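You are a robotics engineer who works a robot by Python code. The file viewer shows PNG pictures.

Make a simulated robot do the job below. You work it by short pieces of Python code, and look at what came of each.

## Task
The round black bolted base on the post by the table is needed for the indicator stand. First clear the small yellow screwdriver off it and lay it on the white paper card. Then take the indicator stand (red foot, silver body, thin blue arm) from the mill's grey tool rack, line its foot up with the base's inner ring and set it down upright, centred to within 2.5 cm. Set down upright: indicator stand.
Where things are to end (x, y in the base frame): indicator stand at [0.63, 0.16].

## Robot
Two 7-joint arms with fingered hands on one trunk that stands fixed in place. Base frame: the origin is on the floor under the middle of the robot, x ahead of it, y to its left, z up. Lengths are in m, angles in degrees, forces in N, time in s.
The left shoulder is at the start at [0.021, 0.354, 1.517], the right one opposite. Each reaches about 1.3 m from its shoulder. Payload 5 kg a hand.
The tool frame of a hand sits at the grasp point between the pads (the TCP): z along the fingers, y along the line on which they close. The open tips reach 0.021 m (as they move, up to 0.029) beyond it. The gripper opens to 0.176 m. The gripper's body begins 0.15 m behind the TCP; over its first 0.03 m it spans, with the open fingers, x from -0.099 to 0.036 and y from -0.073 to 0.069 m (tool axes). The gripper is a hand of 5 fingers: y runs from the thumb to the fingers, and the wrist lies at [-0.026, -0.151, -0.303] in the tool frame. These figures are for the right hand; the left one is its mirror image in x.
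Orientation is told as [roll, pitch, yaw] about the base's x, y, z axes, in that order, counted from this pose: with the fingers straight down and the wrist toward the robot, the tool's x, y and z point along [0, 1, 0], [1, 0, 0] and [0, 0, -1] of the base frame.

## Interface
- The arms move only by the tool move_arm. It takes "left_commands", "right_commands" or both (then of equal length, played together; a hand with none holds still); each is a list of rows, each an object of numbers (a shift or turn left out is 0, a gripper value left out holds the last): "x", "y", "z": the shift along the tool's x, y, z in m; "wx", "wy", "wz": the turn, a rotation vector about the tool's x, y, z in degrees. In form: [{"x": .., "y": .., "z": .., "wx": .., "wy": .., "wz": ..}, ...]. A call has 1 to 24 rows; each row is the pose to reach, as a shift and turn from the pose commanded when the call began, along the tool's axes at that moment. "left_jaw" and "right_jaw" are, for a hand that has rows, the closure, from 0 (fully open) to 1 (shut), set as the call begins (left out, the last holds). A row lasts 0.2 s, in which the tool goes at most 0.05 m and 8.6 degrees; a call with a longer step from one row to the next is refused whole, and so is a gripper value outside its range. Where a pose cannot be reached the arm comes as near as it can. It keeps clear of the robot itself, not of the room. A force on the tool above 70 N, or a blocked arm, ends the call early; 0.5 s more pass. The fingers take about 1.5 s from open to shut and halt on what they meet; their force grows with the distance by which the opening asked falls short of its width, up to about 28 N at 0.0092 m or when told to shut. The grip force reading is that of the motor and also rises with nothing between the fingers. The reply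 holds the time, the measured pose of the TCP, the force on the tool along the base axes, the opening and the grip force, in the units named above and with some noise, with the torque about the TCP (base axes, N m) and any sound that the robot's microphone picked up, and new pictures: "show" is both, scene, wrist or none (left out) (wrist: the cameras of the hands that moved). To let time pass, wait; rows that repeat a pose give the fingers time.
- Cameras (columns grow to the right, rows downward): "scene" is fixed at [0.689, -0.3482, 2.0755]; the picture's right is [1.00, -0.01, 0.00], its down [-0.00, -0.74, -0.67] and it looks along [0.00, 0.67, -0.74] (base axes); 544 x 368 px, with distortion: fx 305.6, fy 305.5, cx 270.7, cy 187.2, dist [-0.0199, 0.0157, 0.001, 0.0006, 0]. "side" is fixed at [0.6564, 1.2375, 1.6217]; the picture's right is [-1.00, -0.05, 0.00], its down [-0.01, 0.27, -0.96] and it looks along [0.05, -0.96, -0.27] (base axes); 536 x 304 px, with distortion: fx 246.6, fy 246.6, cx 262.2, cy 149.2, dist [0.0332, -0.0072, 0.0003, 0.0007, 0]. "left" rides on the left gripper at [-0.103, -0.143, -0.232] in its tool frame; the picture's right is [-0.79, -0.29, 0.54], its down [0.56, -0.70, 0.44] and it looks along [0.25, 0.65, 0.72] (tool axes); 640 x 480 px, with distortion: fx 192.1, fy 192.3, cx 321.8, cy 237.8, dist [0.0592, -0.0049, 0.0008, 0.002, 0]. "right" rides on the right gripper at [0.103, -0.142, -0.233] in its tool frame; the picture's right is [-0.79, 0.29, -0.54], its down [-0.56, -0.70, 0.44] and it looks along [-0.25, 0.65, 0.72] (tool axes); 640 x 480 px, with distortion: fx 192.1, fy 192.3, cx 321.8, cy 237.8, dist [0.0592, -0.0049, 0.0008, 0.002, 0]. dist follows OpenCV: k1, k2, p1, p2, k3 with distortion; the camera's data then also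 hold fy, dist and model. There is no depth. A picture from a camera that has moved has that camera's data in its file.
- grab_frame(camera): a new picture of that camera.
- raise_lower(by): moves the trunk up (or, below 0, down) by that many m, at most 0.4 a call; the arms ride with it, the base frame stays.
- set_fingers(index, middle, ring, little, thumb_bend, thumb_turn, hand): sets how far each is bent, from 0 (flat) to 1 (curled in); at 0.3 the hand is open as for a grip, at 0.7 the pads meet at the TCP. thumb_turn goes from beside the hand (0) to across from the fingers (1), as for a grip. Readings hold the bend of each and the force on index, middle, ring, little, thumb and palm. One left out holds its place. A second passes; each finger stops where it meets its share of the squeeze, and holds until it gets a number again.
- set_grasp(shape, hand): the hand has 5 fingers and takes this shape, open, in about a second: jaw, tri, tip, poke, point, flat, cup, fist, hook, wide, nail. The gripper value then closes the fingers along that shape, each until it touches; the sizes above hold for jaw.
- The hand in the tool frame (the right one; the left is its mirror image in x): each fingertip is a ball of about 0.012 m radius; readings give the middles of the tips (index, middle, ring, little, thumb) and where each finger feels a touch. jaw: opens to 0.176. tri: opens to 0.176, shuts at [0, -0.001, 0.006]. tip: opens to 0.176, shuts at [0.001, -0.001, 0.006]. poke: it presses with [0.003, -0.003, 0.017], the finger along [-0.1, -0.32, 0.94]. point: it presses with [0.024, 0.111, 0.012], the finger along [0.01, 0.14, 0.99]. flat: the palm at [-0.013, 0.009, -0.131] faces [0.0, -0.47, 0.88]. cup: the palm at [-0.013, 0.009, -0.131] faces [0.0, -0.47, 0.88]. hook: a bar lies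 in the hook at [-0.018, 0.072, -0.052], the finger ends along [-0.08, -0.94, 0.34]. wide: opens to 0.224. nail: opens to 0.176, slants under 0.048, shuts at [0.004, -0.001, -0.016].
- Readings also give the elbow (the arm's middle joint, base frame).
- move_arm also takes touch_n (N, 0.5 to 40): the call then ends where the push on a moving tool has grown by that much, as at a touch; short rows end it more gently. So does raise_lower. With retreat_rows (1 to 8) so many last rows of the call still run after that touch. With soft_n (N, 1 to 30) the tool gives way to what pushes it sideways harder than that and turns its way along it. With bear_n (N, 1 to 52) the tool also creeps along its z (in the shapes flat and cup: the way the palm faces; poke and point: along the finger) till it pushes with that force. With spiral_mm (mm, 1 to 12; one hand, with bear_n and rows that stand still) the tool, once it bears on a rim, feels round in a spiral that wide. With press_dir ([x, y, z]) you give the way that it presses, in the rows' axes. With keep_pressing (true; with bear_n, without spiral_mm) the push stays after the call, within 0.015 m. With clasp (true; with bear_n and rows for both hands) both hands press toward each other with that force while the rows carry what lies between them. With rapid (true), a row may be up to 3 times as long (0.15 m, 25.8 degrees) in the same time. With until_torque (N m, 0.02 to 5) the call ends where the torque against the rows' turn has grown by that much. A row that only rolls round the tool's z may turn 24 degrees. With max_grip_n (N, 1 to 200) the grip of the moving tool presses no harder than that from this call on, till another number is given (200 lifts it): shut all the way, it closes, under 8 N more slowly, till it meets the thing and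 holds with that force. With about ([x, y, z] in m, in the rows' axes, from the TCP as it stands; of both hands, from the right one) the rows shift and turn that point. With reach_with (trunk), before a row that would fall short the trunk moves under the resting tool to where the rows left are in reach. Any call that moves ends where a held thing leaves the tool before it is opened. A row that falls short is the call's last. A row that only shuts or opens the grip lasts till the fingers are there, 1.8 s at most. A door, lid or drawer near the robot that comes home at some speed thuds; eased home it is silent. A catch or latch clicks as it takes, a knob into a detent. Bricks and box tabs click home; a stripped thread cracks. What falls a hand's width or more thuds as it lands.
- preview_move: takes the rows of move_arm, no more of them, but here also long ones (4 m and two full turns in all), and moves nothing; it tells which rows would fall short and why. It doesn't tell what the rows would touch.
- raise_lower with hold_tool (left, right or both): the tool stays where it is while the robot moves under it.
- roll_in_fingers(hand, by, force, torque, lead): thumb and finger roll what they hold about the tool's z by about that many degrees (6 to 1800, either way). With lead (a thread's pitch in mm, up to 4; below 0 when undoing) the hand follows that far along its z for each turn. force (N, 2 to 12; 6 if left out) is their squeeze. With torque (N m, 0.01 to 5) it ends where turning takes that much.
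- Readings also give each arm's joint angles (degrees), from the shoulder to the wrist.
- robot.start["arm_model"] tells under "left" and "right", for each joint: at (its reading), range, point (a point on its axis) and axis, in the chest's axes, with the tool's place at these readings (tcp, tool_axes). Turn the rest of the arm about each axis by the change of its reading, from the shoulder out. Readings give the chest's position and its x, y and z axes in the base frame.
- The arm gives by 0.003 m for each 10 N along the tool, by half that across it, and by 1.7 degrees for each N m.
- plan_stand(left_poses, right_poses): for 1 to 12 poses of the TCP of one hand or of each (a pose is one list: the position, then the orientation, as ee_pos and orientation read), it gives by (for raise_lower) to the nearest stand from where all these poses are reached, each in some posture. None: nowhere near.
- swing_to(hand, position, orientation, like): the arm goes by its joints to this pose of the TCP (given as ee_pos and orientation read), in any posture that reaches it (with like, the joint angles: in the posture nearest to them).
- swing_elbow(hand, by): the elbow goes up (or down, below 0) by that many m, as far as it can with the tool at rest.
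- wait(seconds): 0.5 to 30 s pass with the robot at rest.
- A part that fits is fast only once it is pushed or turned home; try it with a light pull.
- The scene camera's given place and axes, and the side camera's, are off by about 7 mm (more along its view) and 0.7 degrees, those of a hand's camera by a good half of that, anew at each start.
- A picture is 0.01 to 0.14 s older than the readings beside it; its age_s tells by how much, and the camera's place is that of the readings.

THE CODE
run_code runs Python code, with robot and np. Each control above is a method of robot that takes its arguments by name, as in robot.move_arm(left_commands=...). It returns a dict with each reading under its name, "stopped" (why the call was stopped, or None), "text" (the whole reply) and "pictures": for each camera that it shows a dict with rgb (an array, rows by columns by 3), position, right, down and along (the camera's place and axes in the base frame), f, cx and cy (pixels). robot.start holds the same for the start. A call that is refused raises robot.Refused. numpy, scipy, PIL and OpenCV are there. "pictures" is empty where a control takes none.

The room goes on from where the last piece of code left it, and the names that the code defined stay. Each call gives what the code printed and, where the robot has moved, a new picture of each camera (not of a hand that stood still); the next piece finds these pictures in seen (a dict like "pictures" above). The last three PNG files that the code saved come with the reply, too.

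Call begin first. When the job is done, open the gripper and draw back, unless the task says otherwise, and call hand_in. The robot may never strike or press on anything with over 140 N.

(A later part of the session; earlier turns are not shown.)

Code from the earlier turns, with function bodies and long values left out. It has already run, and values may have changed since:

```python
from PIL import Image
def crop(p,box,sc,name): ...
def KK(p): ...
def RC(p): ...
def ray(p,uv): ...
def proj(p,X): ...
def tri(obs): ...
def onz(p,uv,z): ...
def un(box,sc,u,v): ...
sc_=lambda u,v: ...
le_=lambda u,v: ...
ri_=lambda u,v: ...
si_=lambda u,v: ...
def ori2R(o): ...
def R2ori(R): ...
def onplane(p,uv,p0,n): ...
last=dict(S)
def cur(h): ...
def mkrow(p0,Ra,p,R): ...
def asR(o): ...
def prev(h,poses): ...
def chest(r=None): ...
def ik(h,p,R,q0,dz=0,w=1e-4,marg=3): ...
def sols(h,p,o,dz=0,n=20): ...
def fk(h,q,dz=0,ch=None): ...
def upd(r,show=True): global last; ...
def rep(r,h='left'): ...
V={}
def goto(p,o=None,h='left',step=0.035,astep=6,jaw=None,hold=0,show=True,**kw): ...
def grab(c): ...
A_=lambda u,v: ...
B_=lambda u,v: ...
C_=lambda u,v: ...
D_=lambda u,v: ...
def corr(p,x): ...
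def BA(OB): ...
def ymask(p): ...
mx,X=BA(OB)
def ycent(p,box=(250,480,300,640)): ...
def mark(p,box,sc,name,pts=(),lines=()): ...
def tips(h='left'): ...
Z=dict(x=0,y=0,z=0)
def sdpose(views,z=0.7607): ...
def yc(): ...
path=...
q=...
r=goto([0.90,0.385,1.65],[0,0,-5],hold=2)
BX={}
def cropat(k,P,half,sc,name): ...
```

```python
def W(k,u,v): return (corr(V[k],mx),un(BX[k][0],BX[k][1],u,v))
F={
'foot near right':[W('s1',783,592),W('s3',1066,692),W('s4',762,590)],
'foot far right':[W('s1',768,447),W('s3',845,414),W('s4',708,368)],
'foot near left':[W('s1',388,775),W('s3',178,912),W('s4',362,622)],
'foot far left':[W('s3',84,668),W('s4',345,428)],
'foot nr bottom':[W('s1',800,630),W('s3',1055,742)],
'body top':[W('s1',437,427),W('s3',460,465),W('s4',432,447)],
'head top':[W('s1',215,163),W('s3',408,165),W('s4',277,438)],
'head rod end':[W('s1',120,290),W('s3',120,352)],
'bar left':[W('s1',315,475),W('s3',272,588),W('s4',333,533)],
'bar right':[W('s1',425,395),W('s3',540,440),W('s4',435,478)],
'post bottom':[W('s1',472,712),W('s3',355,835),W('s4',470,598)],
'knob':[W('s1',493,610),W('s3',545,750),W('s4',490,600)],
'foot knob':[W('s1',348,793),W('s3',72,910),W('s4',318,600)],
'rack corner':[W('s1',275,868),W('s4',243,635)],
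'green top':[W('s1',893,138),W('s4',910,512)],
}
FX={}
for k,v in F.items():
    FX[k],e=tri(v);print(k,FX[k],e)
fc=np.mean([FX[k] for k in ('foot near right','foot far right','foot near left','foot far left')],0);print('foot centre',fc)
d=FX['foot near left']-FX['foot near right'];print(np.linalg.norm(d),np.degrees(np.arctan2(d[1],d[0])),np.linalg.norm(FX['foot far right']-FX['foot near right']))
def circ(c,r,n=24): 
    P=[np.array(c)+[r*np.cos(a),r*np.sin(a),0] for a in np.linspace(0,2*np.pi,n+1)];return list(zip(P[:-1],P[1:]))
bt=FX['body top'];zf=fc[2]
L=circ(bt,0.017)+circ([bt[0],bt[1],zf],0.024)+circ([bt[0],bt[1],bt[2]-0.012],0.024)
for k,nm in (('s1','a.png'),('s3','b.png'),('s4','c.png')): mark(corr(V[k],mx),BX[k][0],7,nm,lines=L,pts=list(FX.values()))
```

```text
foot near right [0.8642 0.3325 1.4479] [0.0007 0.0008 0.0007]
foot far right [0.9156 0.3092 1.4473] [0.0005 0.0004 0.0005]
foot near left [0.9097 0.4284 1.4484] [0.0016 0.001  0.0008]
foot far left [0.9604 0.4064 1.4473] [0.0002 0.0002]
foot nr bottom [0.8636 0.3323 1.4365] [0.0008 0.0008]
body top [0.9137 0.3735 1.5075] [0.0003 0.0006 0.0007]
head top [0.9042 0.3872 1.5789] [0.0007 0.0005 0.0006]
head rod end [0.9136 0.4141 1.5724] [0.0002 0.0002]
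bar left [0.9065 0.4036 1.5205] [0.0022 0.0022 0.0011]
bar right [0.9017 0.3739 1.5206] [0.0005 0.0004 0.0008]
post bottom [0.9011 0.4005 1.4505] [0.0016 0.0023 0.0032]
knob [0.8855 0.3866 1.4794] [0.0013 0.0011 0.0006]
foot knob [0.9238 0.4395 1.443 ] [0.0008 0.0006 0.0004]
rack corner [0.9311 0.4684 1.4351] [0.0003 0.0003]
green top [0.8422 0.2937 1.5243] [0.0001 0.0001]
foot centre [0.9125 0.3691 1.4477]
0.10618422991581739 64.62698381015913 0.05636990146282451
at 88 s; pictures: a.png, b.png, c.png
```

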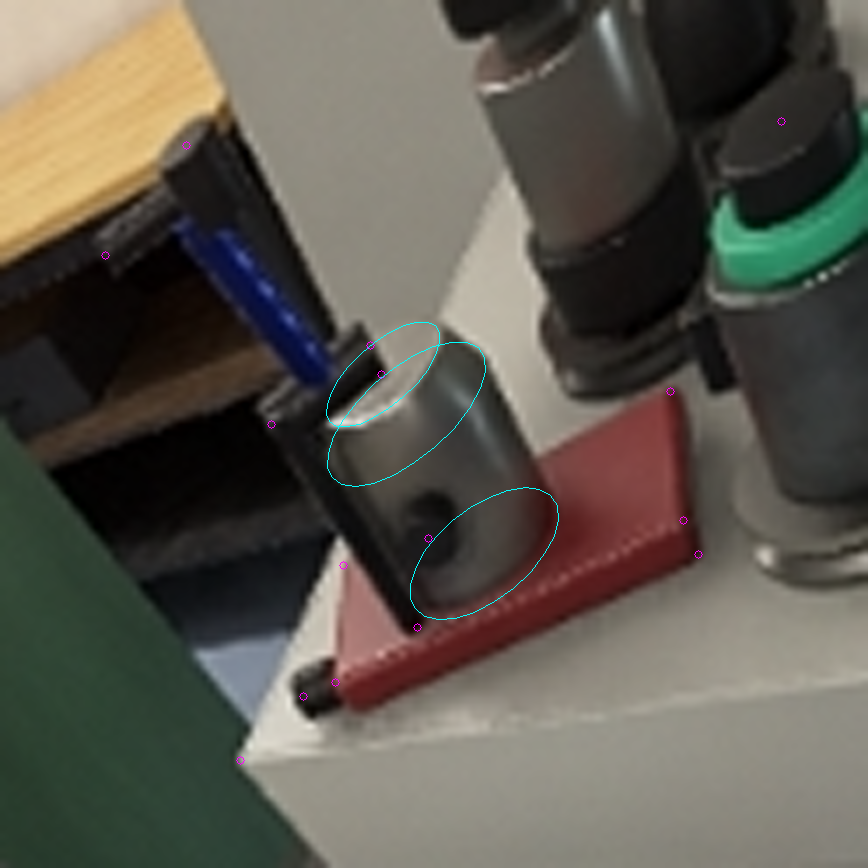

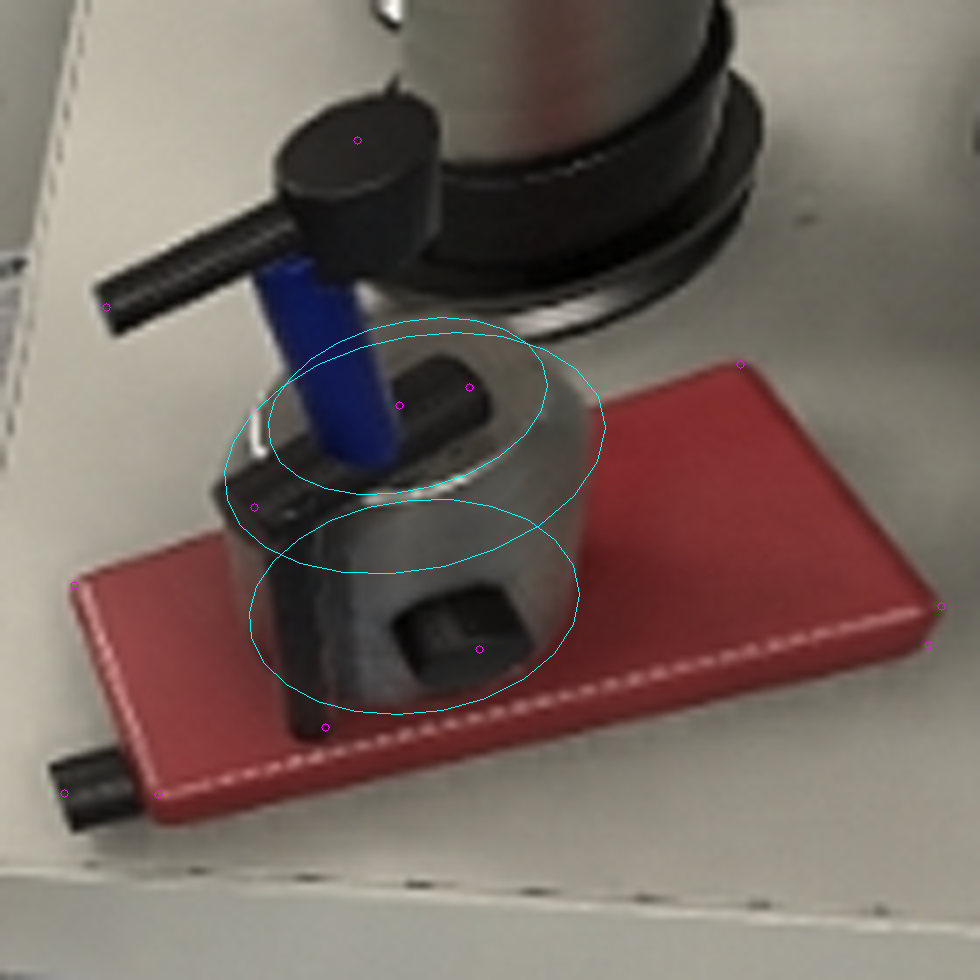

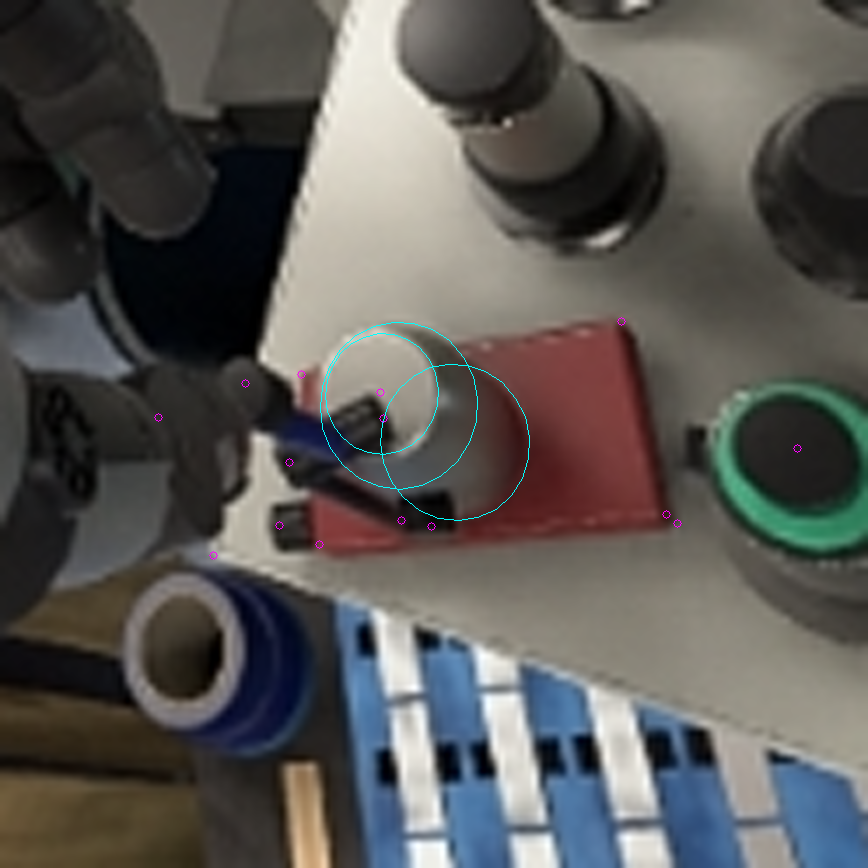

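```python
BC=np.array([0.915,0.3745,0]);YAW=20
Rg=ori2R([0,0,YAW]);TC=BC-Rg[:,0]*0.003
r=upd(robot.set_grasp(shape='jaw',hand='left'),False)
prev('left',[([TC[0],TC[1],1.64],Rg),([TC[0],TC[1],1.48],Rg)])
r=goto([TC[0],TC[1],1.63],Rg,jaw=0.53,hold=4,astep=4,max_grip_n=20)
print(last['left_fingertips'])
r=goto([TC[0],TC[1],1.55],Rg,step=0.01,touch_n=5)
V['t']=grab('left')
print(tips())
mark(corr(V['t'],mx),(250,180,470,380),5,'a.png',lines=L[:24],pts=[tips()[i] for i in (0,1,4)])
crop(grab('side'),(150,40,270,150),8,'b.png')
crop(grab('scene'),(280,70,400,190),8,'c.png')
```

```text
every row is in reach
left fingertips at the last pose, as now bent (base frame): [[1.007, 0.394, 1.472], [1.002, 0.423, 1.473], [0.993, 0.45, 1.479], [0.98, 0.475, 1.511], [0.821, 0.336, 1.476]]
t 92.8 stop: None
   ee_pos [0.9172, 0.3703, 1.6293];   orientation [0.4, 0.2, 20.3];   contact_force [-0.6, 0.6, -0.8];   wrist_torque [0.03, -0.02, -0.01];   gripper_width 0.0827;   grasp_force 0.2;   finger forces [0.1, 0.0, 0.0, 0.1, 0.0, 0.0];   joint angles [106.6, 29.1, -63.5, 68.5, 57.5, -105.3, 47.9];   elbow [0.4494, 0.5713, 1.6651]; chest [0.0223, 0.0006, 1.5206]
  EXTRA ["left joints allow a turn about the tool's z of: [80.0, -60.0]"]
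[[-0.0104, 0.0547, 0.0067], [0.0192, 0.0538, 0.0066], [0.0488, 0.0552, 0.0002], [0.0746, 0.0572, -0.0209], [0.0, -0.0551, 0.0046]]
t 96.6 stop: None
   ee_pos [0.916, 0.3715, 1.5487];   orientation [0.1, -0.2, 20.0];   contact_force [0.1, -0.1, 0.1];   wrist_torque [-0.03, 0.01, 0.01];   gripper_width 0.0827;   grasp_force 0.1;   finger forces [0.0, 0.0, 0.0, 0.0, 0.1, 0.0];   joint angles [100.8, 33.3, -64.3, 77.3, 57.3, -102.6, 52.7];   elbow [0.4421, 0.6012, 1.6153]; chest [0.022, -0.0003, 1.5172]
  EXTRA ["left joints allow a turn about the tool's z of: [90.0, -70.0]"]
[[0.971  0.3805 1.5422]
 [0.96   0.408  1.5423]
 [0.9512 0.4362 1.5488]
 [0.9442 0.4611 1.5699]
 [0.8642 0.3527 1.5439]]
at 97 s; pictures: scene, left, side, a.png, b.png, c.png
```

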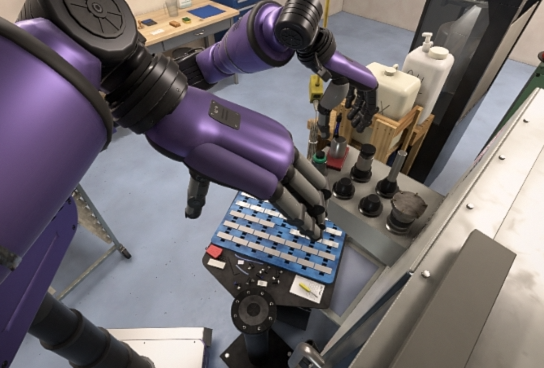

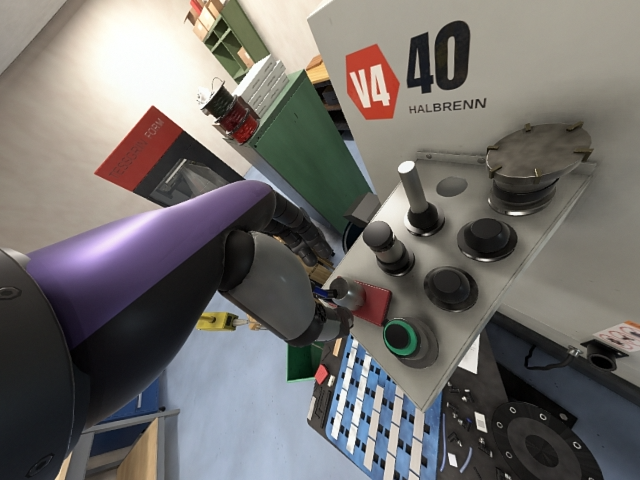

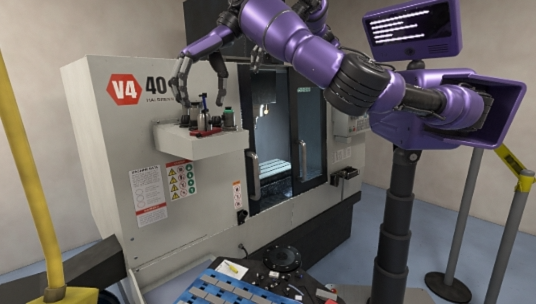

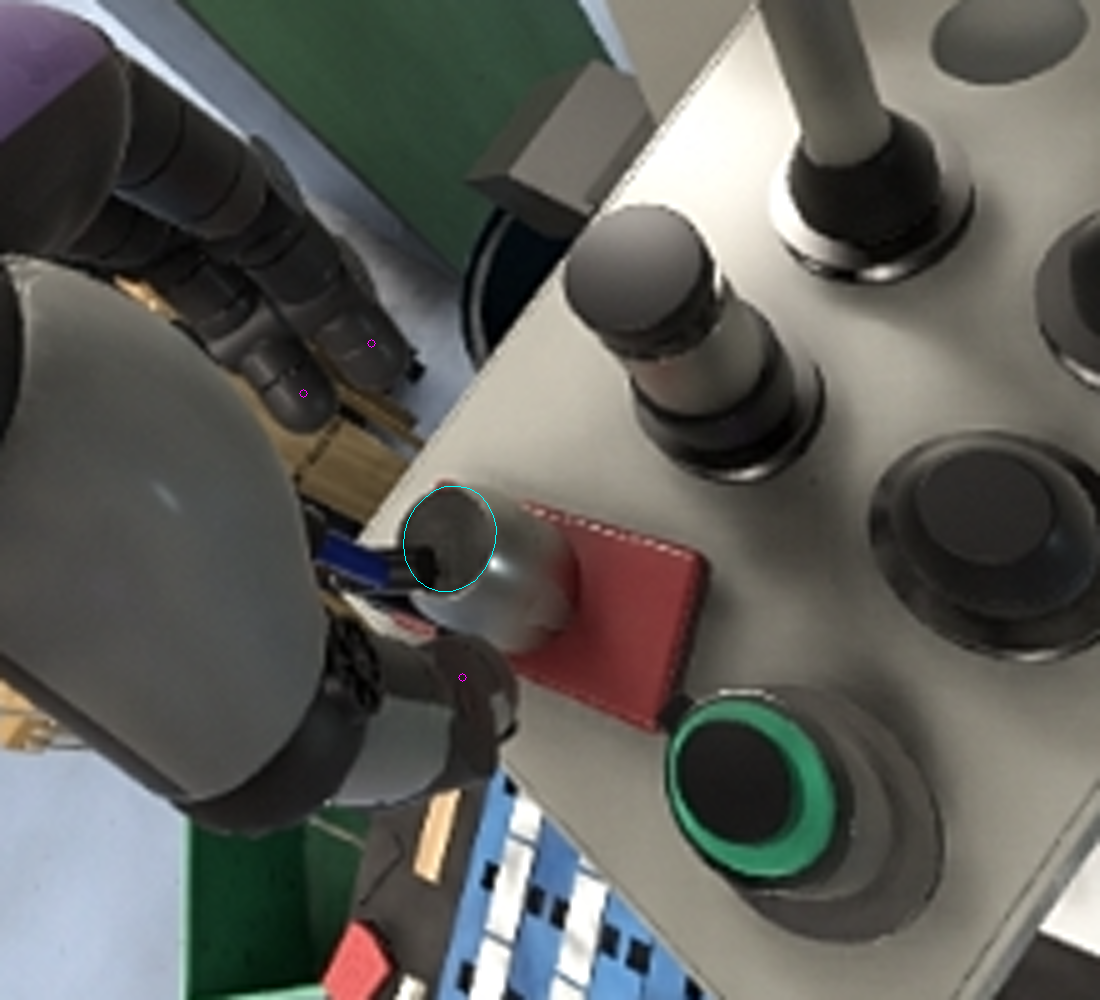

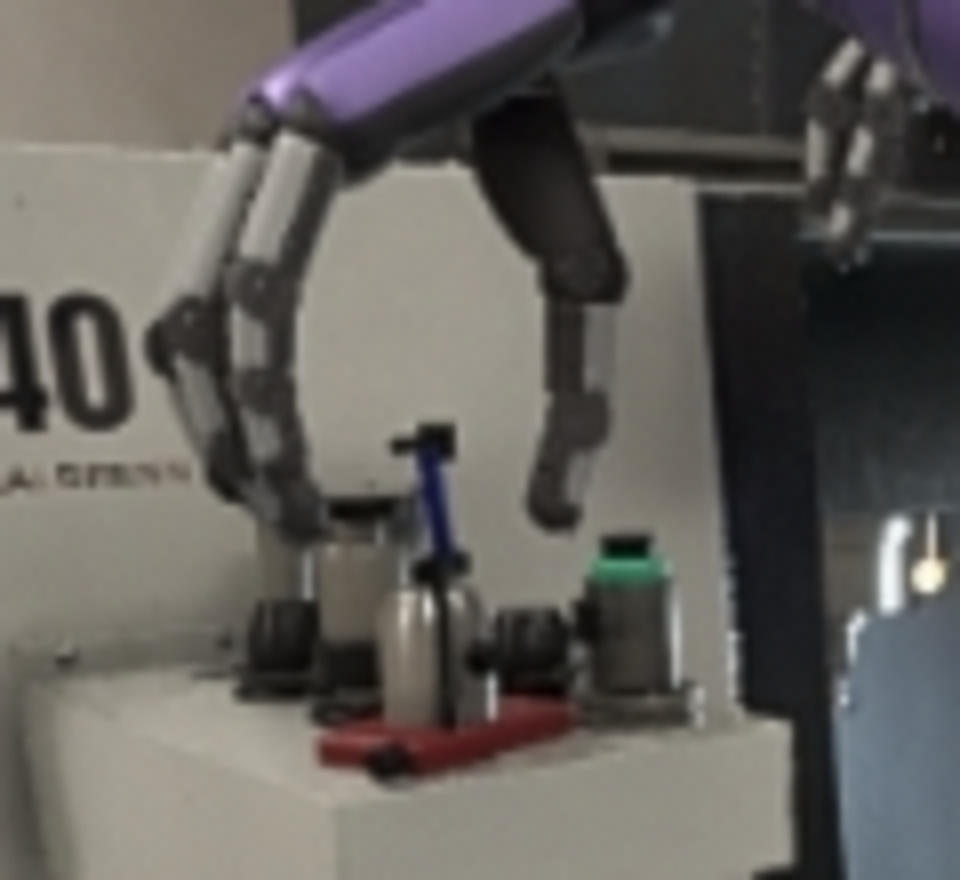

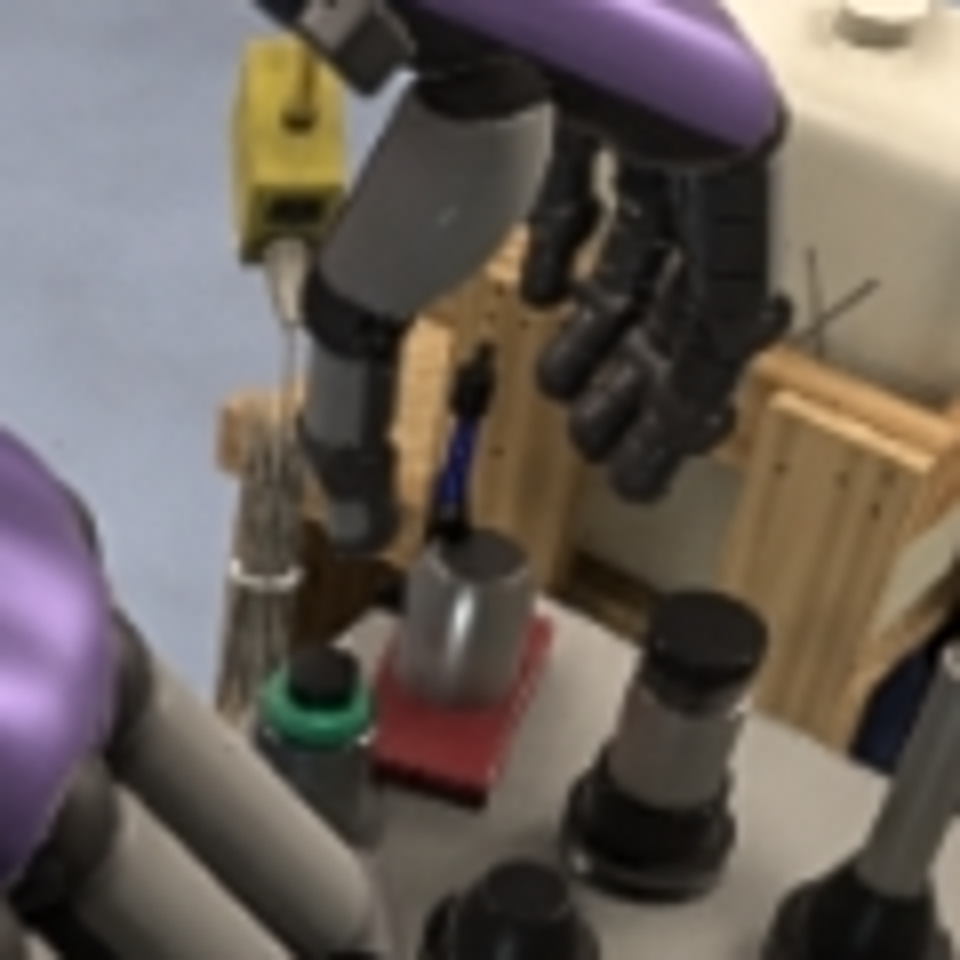

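```python
r=goto([TC[0],TC[1],1.483],Rg,step=0.008,touch_n=5,jaw=0.57)
r=upd(robot.wait(seconds=0.6))
F0=np.array(r['left_contact_force'])
V['t']=grab('left')
print(tips())
mark(corr(V['t'],mx),(250,180,470,380),5,'a.png',lines=L[:24],pts=[tips()[i] for i in (0,1,4)])
crop(grab('side'),(150,40,270,150),8,'b.png')
crop(grab('scene'),(280,70,400,190),8,'c.png')
```

```text
t 99.6 stop: None
   ee_pos [0.914, 0.3722, 1.4844];   orientation [-0.4, -0.2, 20.0];   contact_force [-0.4, -0.1, 1.4];   wrist_torque [0.01, 0.01, 0.0];   gripper_width 0.0766;   grasp_force 0.1;   finger forces [0.0, 0.1, 0.1, 0.1, 0.0, 0.0];   joint angles [95.8, 36.3, -65.0, 83.0, 56.2, -99.8, 56.3];   elbow [0.4396, 0.6244, 1.5751]; chest [0.0221, -0.0002, 1.5176]
  EXTRA ["left joints allow a turn about the tool's z of: [100.0, -80.0]"]
t 100.2 stop: None
   ee_pos [0.9138, 0.3721, 1.4846];   orientation [-0.3, 0.0, 20.0];   contact_force [-0.3, -0.2, 0.2];   wrist_torque [0.01, 0.0, 0.01];   gripper_width 0.0766;   grasp_force 0.0;   finger forces [0.0, 0.0, 0.0, 0.0, 0.0, 0.0];   joint angles [95.8, 36.2, -65.0, 82.9, 56.3, -99.9, 56.2];   elbow [0.4379, 0.6237, 1.577]; chest [0.022, -0.0002, 1.5177]
[[0.964  0.38   1.4777]
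 [0.955  0.4071 1.4783]
 [0.9451 0.4344 1.4841]
 [0.9398 0.461  1.5054]
 [0.8659 0.3548 1.479 ]]
at 100 s; pictures: scene, left, side, a.png, b.png, c.png
```

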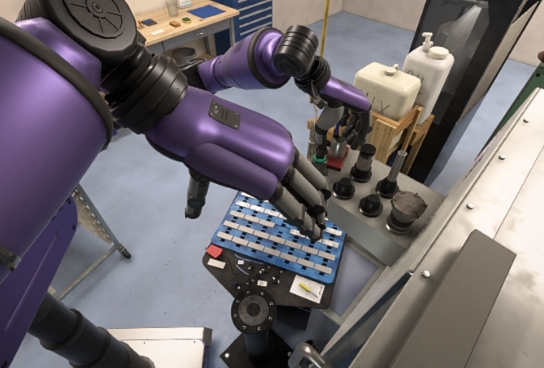

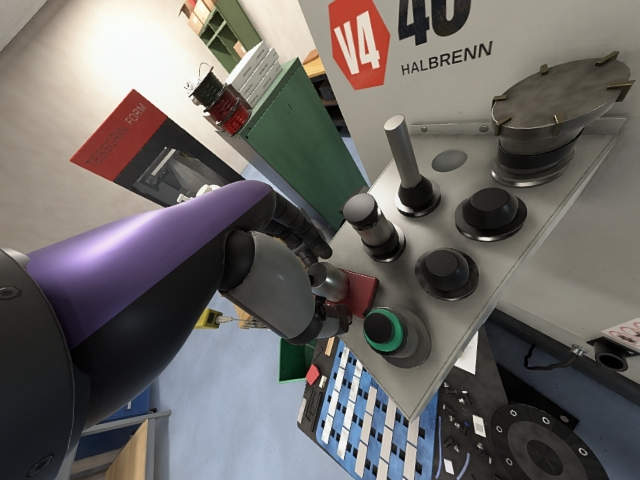

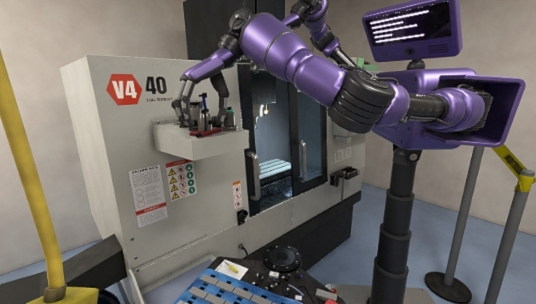

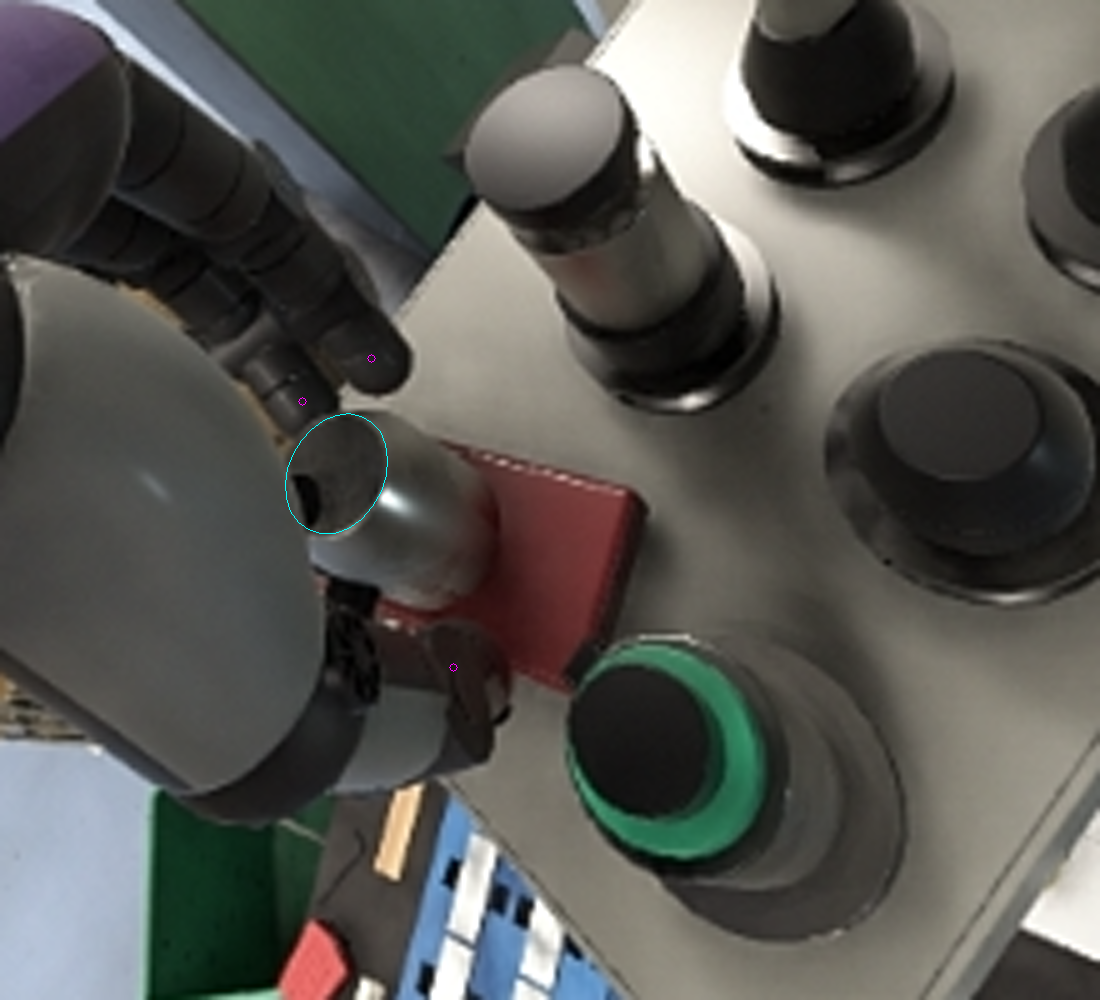

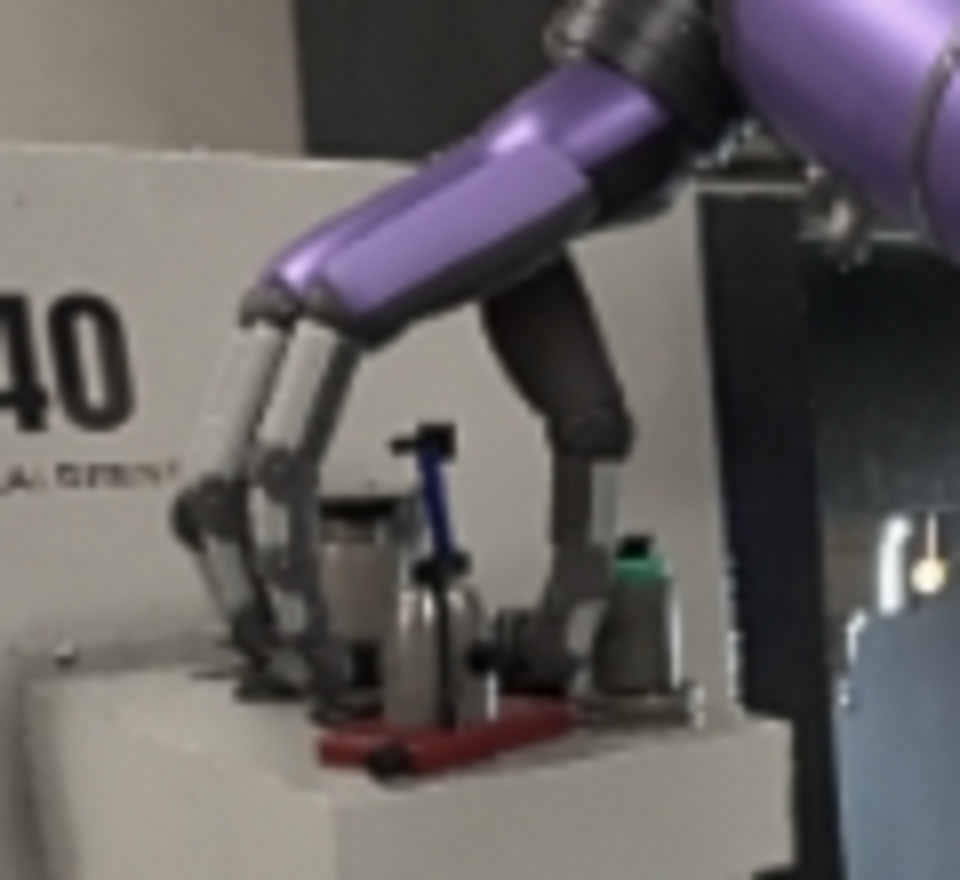

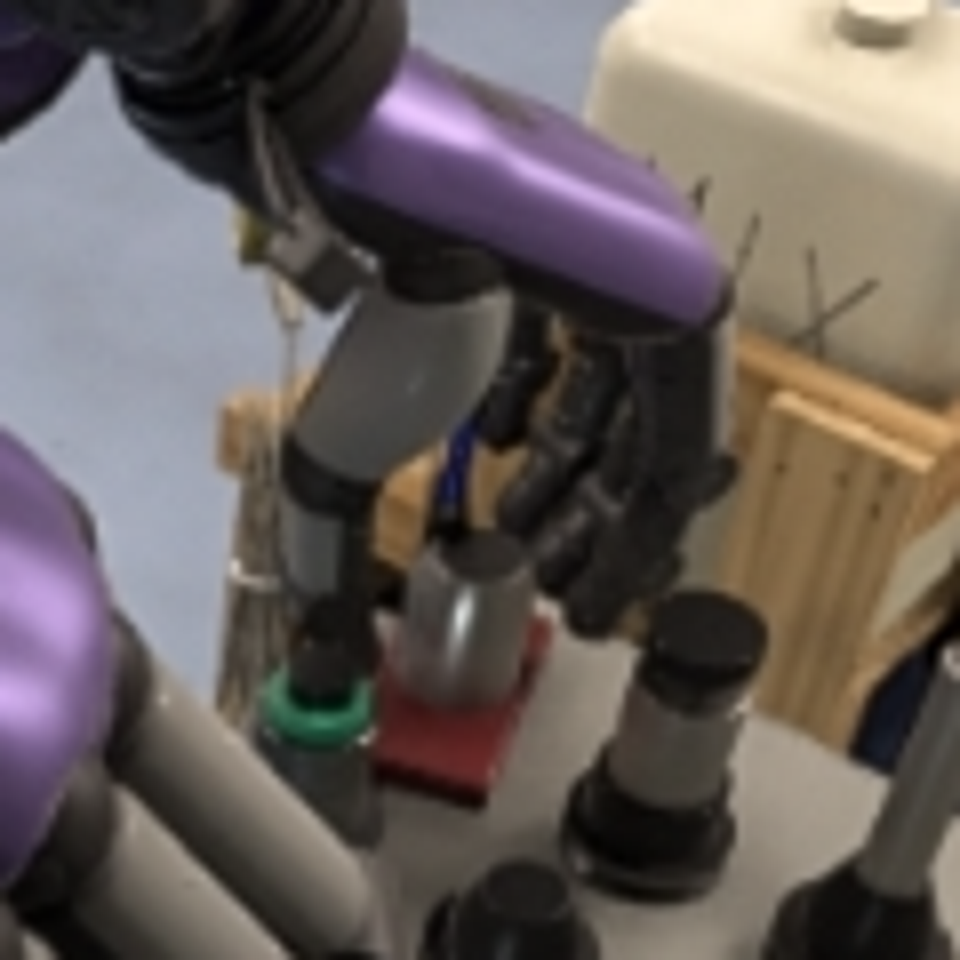

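```python
r=goto([TC[0]+0.001,TC[1]+0.0005,1.481],Rg,step=0.003,hold=1)
r=upd(robot.move_arm(left_commands=[Z]*8,left_jaw=1.0,max_grip_n=20))
print([l for l in r['text'].split('\n') if 'left' in l and ('touch' in l or 'tips' in l)])
print(tips())
V['u']=grab('left');Pg,Rg_=cur('left')
mark(corr(V['u'],mx),(250,180,470,380),5,'a.png',lines=L[:24],pts=[tips()[i] for i in (0,1,4)]+[FX['foot near right'],FX['foot far right']])
crop(grab('side'),(150,40,270,150),8,'b.png')
```

```text
t 101.3 stop: None
   ee_pos [0.918, 0.3716, 1.4814];   orientation [0.1, 0.1, 19.9];   contact_force [-0.3, -0.3, 0.8];   wrist_torque [-0.02, -0.01, -0.03];   gripper_width 0.0766;   grasp_force 0.0;   finger forces [0.0, 0.0, 0.1, 0.0, 0.0, 0.0];   joint angles [95.8, 35.7, -65.2, 82.0, 56.0, -99.8, 55.7];   elbow [0.4402, 0.6196, 1.5737]; chest [0.0219, -0.0002, 1.5177]
  EXTRA ["left joints allow a turn about the tool's z of: [100.0, -80.0]"]
t 104.2 stop: None
   ee_pos [0.9178, 0.3711, 1.481];   orientation [0.2, 0.0, 19.9];   contact_force [-1.6, -0.5, -0.6];   wrist_torque [0.02, -0.05, -0.05];   gripper_width 0.0366;   grasp_force 20.2;   finger forces [10.5, 6.4, 0.0, 0.0, 17.4, 0.1];   joint angles [95.7, 35.8, -65.2, 82.2, 56.0, -99.7, 55.8];   elbow [0.4384, 0.6208, 1.5739]; chest [0.0218, -0.0004, 1.5177]
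  EXTRA ["left joints allow a turn about the tool's z of: [100.0, -80.0]"]
['left_fingertips: [[-0.0103, 0.0288, 0.007], [0.0194, 0.0301, 0.0074], [0.0477, 0.0247, 0.0011], [0.0751, 0.027, -0.0211], [0.0001, -0.0363, 0.0046]]', 'left_touch: [[-0.0052, 0.0197, 0.0057], [0.0159, 0.0203, 0.0067], -, -, [0.0009, -0.0251, 0.0042]]']
[[0.9484 0.3712 1.474 ]
 [0.9395 0.3996 1.4737]
 [0.9248 0.4244 1.4801]
 [0.9177 0.4508 1.5024]
 [0.8836 0.3589 1.4764]]
at 104 s; pictures: scene, left, side, a.png, b.png
```

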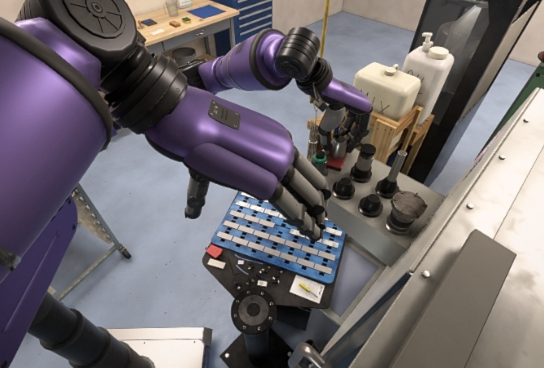

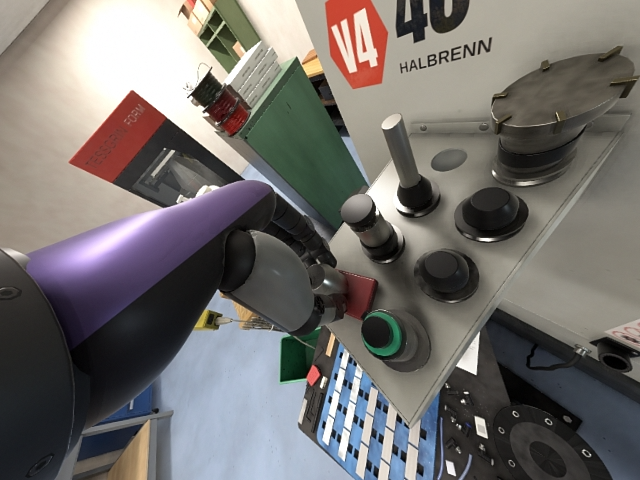

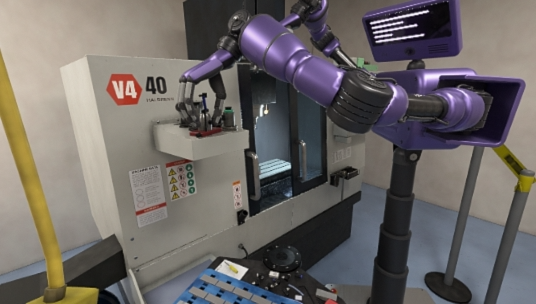

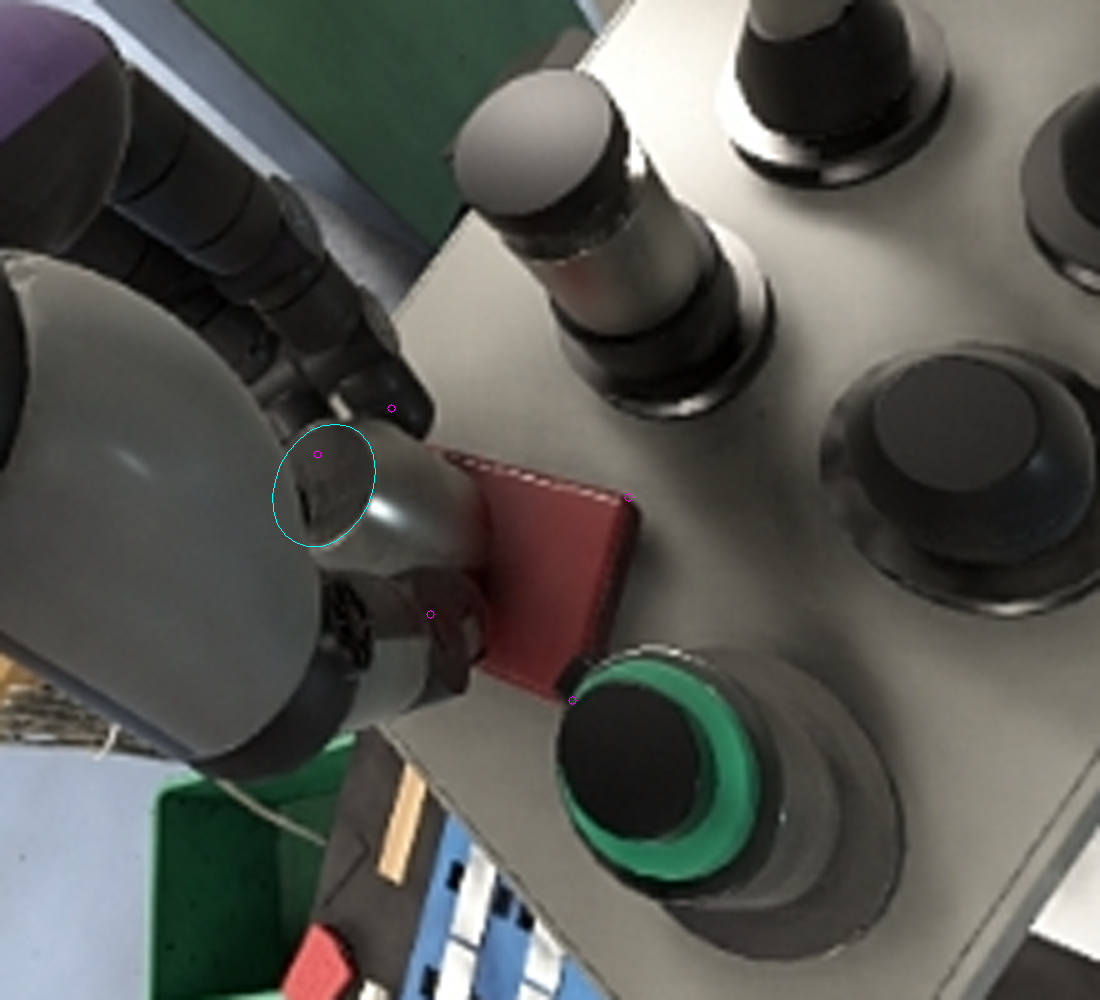

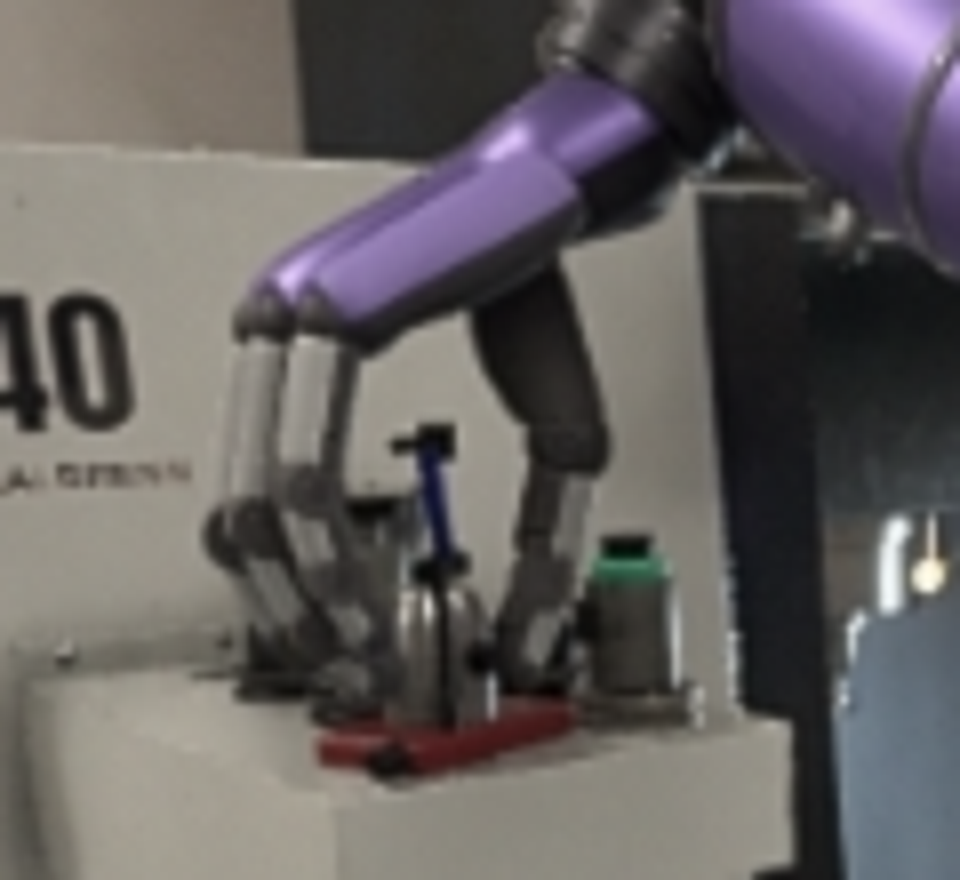

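```python
fc_t=Rg_.T@(fc-Pg)   # foot centre (top face) in the tool frame
print(fc_t)
r=goto(Pg+[0,0,0.015],Rg_,step=0.003)
r=upd(robot.wait(seconds=1.0));V['v1']=grab('left')
r=upd(robot.wait(seconds=4.0));V['v2']=grab('left')
def redstat(p):
    a=np.asarray(p['rgb']).astype(float)[255:330,335:395];m=(a[...,0]>1.5*a[...,1])&(a[...,0]>1.4*a[...,2])&(a[...,0]>40)
    yy,xx=np.nonzero(m);return len(xx),round(float(xx.mean()),2),round(float(yy.mean()),2)
print([redstat(V[k]) for k in ('u','v1','v2')])
def held(k,name):
    p,R=cur('left');T=lambda X:p+R@(Rg_.T@(np.array(X)-Pg))
    mark(corr(V[k],mx),(270,220,430,360),6,name,lines=[(T(a),T(b)) for a,b in L[:24]],pts=[T(FX['foot near right']),T(FX['foot far right'])])
held('v2','a.png')
crop(grab('side'),(150,40,270,150),8,'b.png')
```

```text
[-0.0002 -0.0057  0.0333]
t 106.4 stop: None
   ee_pos [0.9205, 0.3701, 1.4982];   orientation [-0.1, 0.0, 19.9];   contact_force [0.0, -0.2, -7.9];   wrist_torque [-0.02, -0.08, 0.02];   gripper_width 0.036;   grasp_force 20.4;   finger forces [10.0, 6.6, 0.0, 0.0, 16.3, 0.1];   joint angles [96.9, 35.0, -64.7, 80.8, 56.1, -100.5, 54.9];   elbow [0.4446, 0.6158, 1.5815]; chest [0.0233, 0.0014, 1.5182]
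  EXTRA ["left joints allow a turn about the tool's z of: [100.0, -80.0]"]
t 107.4 stop: None
   ee_pos [0.9202, 0.3703, 1.498];   orientation [-0.1, 0.1, 19.9];   contact_force [0.5, -0.7, -8.9];   wrist_torque [-0.08, -0.03, -0.01];   gripper_width 0.0375;   grasp_force 19.8;   finger forces [9.8, 7.4, 0.1, 0.0, 16.5, 0.0];   joint angles [96.8, 35.0, -64.7, 80.9, 56.1, -100.5, 54.9];   elbow [0.4435, 0.6139, 1.5833]; chest [0.0233, 0.0014, 1.5182]
t 111.4 stop: None
   ee_pos [0.9202, 0.3704, 1.498];   orientation [-0.1, 0.1, 19.9];   contact_force [-0.4, -0.2, -9.1];   wrist_torque [-0.02, -0.06, 0.02];   gripper_width 0.0372;   grasp_force 20.3;   finger forces [10.1, 7.7, 0.0, 0.0, 16.3, 0.0];   joint angles [96.8, 35.0, -64.7, 80.9, 56.1, -100.5, 54.9];   elbow [0.4435, 0.6139, 1.5833]; chest [0.0233, 0.0014, 1.5182]
[(1003, 23.14, 39.2), (1069, 24.09, 38.97), (1058, 24.23, 38.93)]
at 111 s; pictures: scene, left, side, a.png, b.png
```

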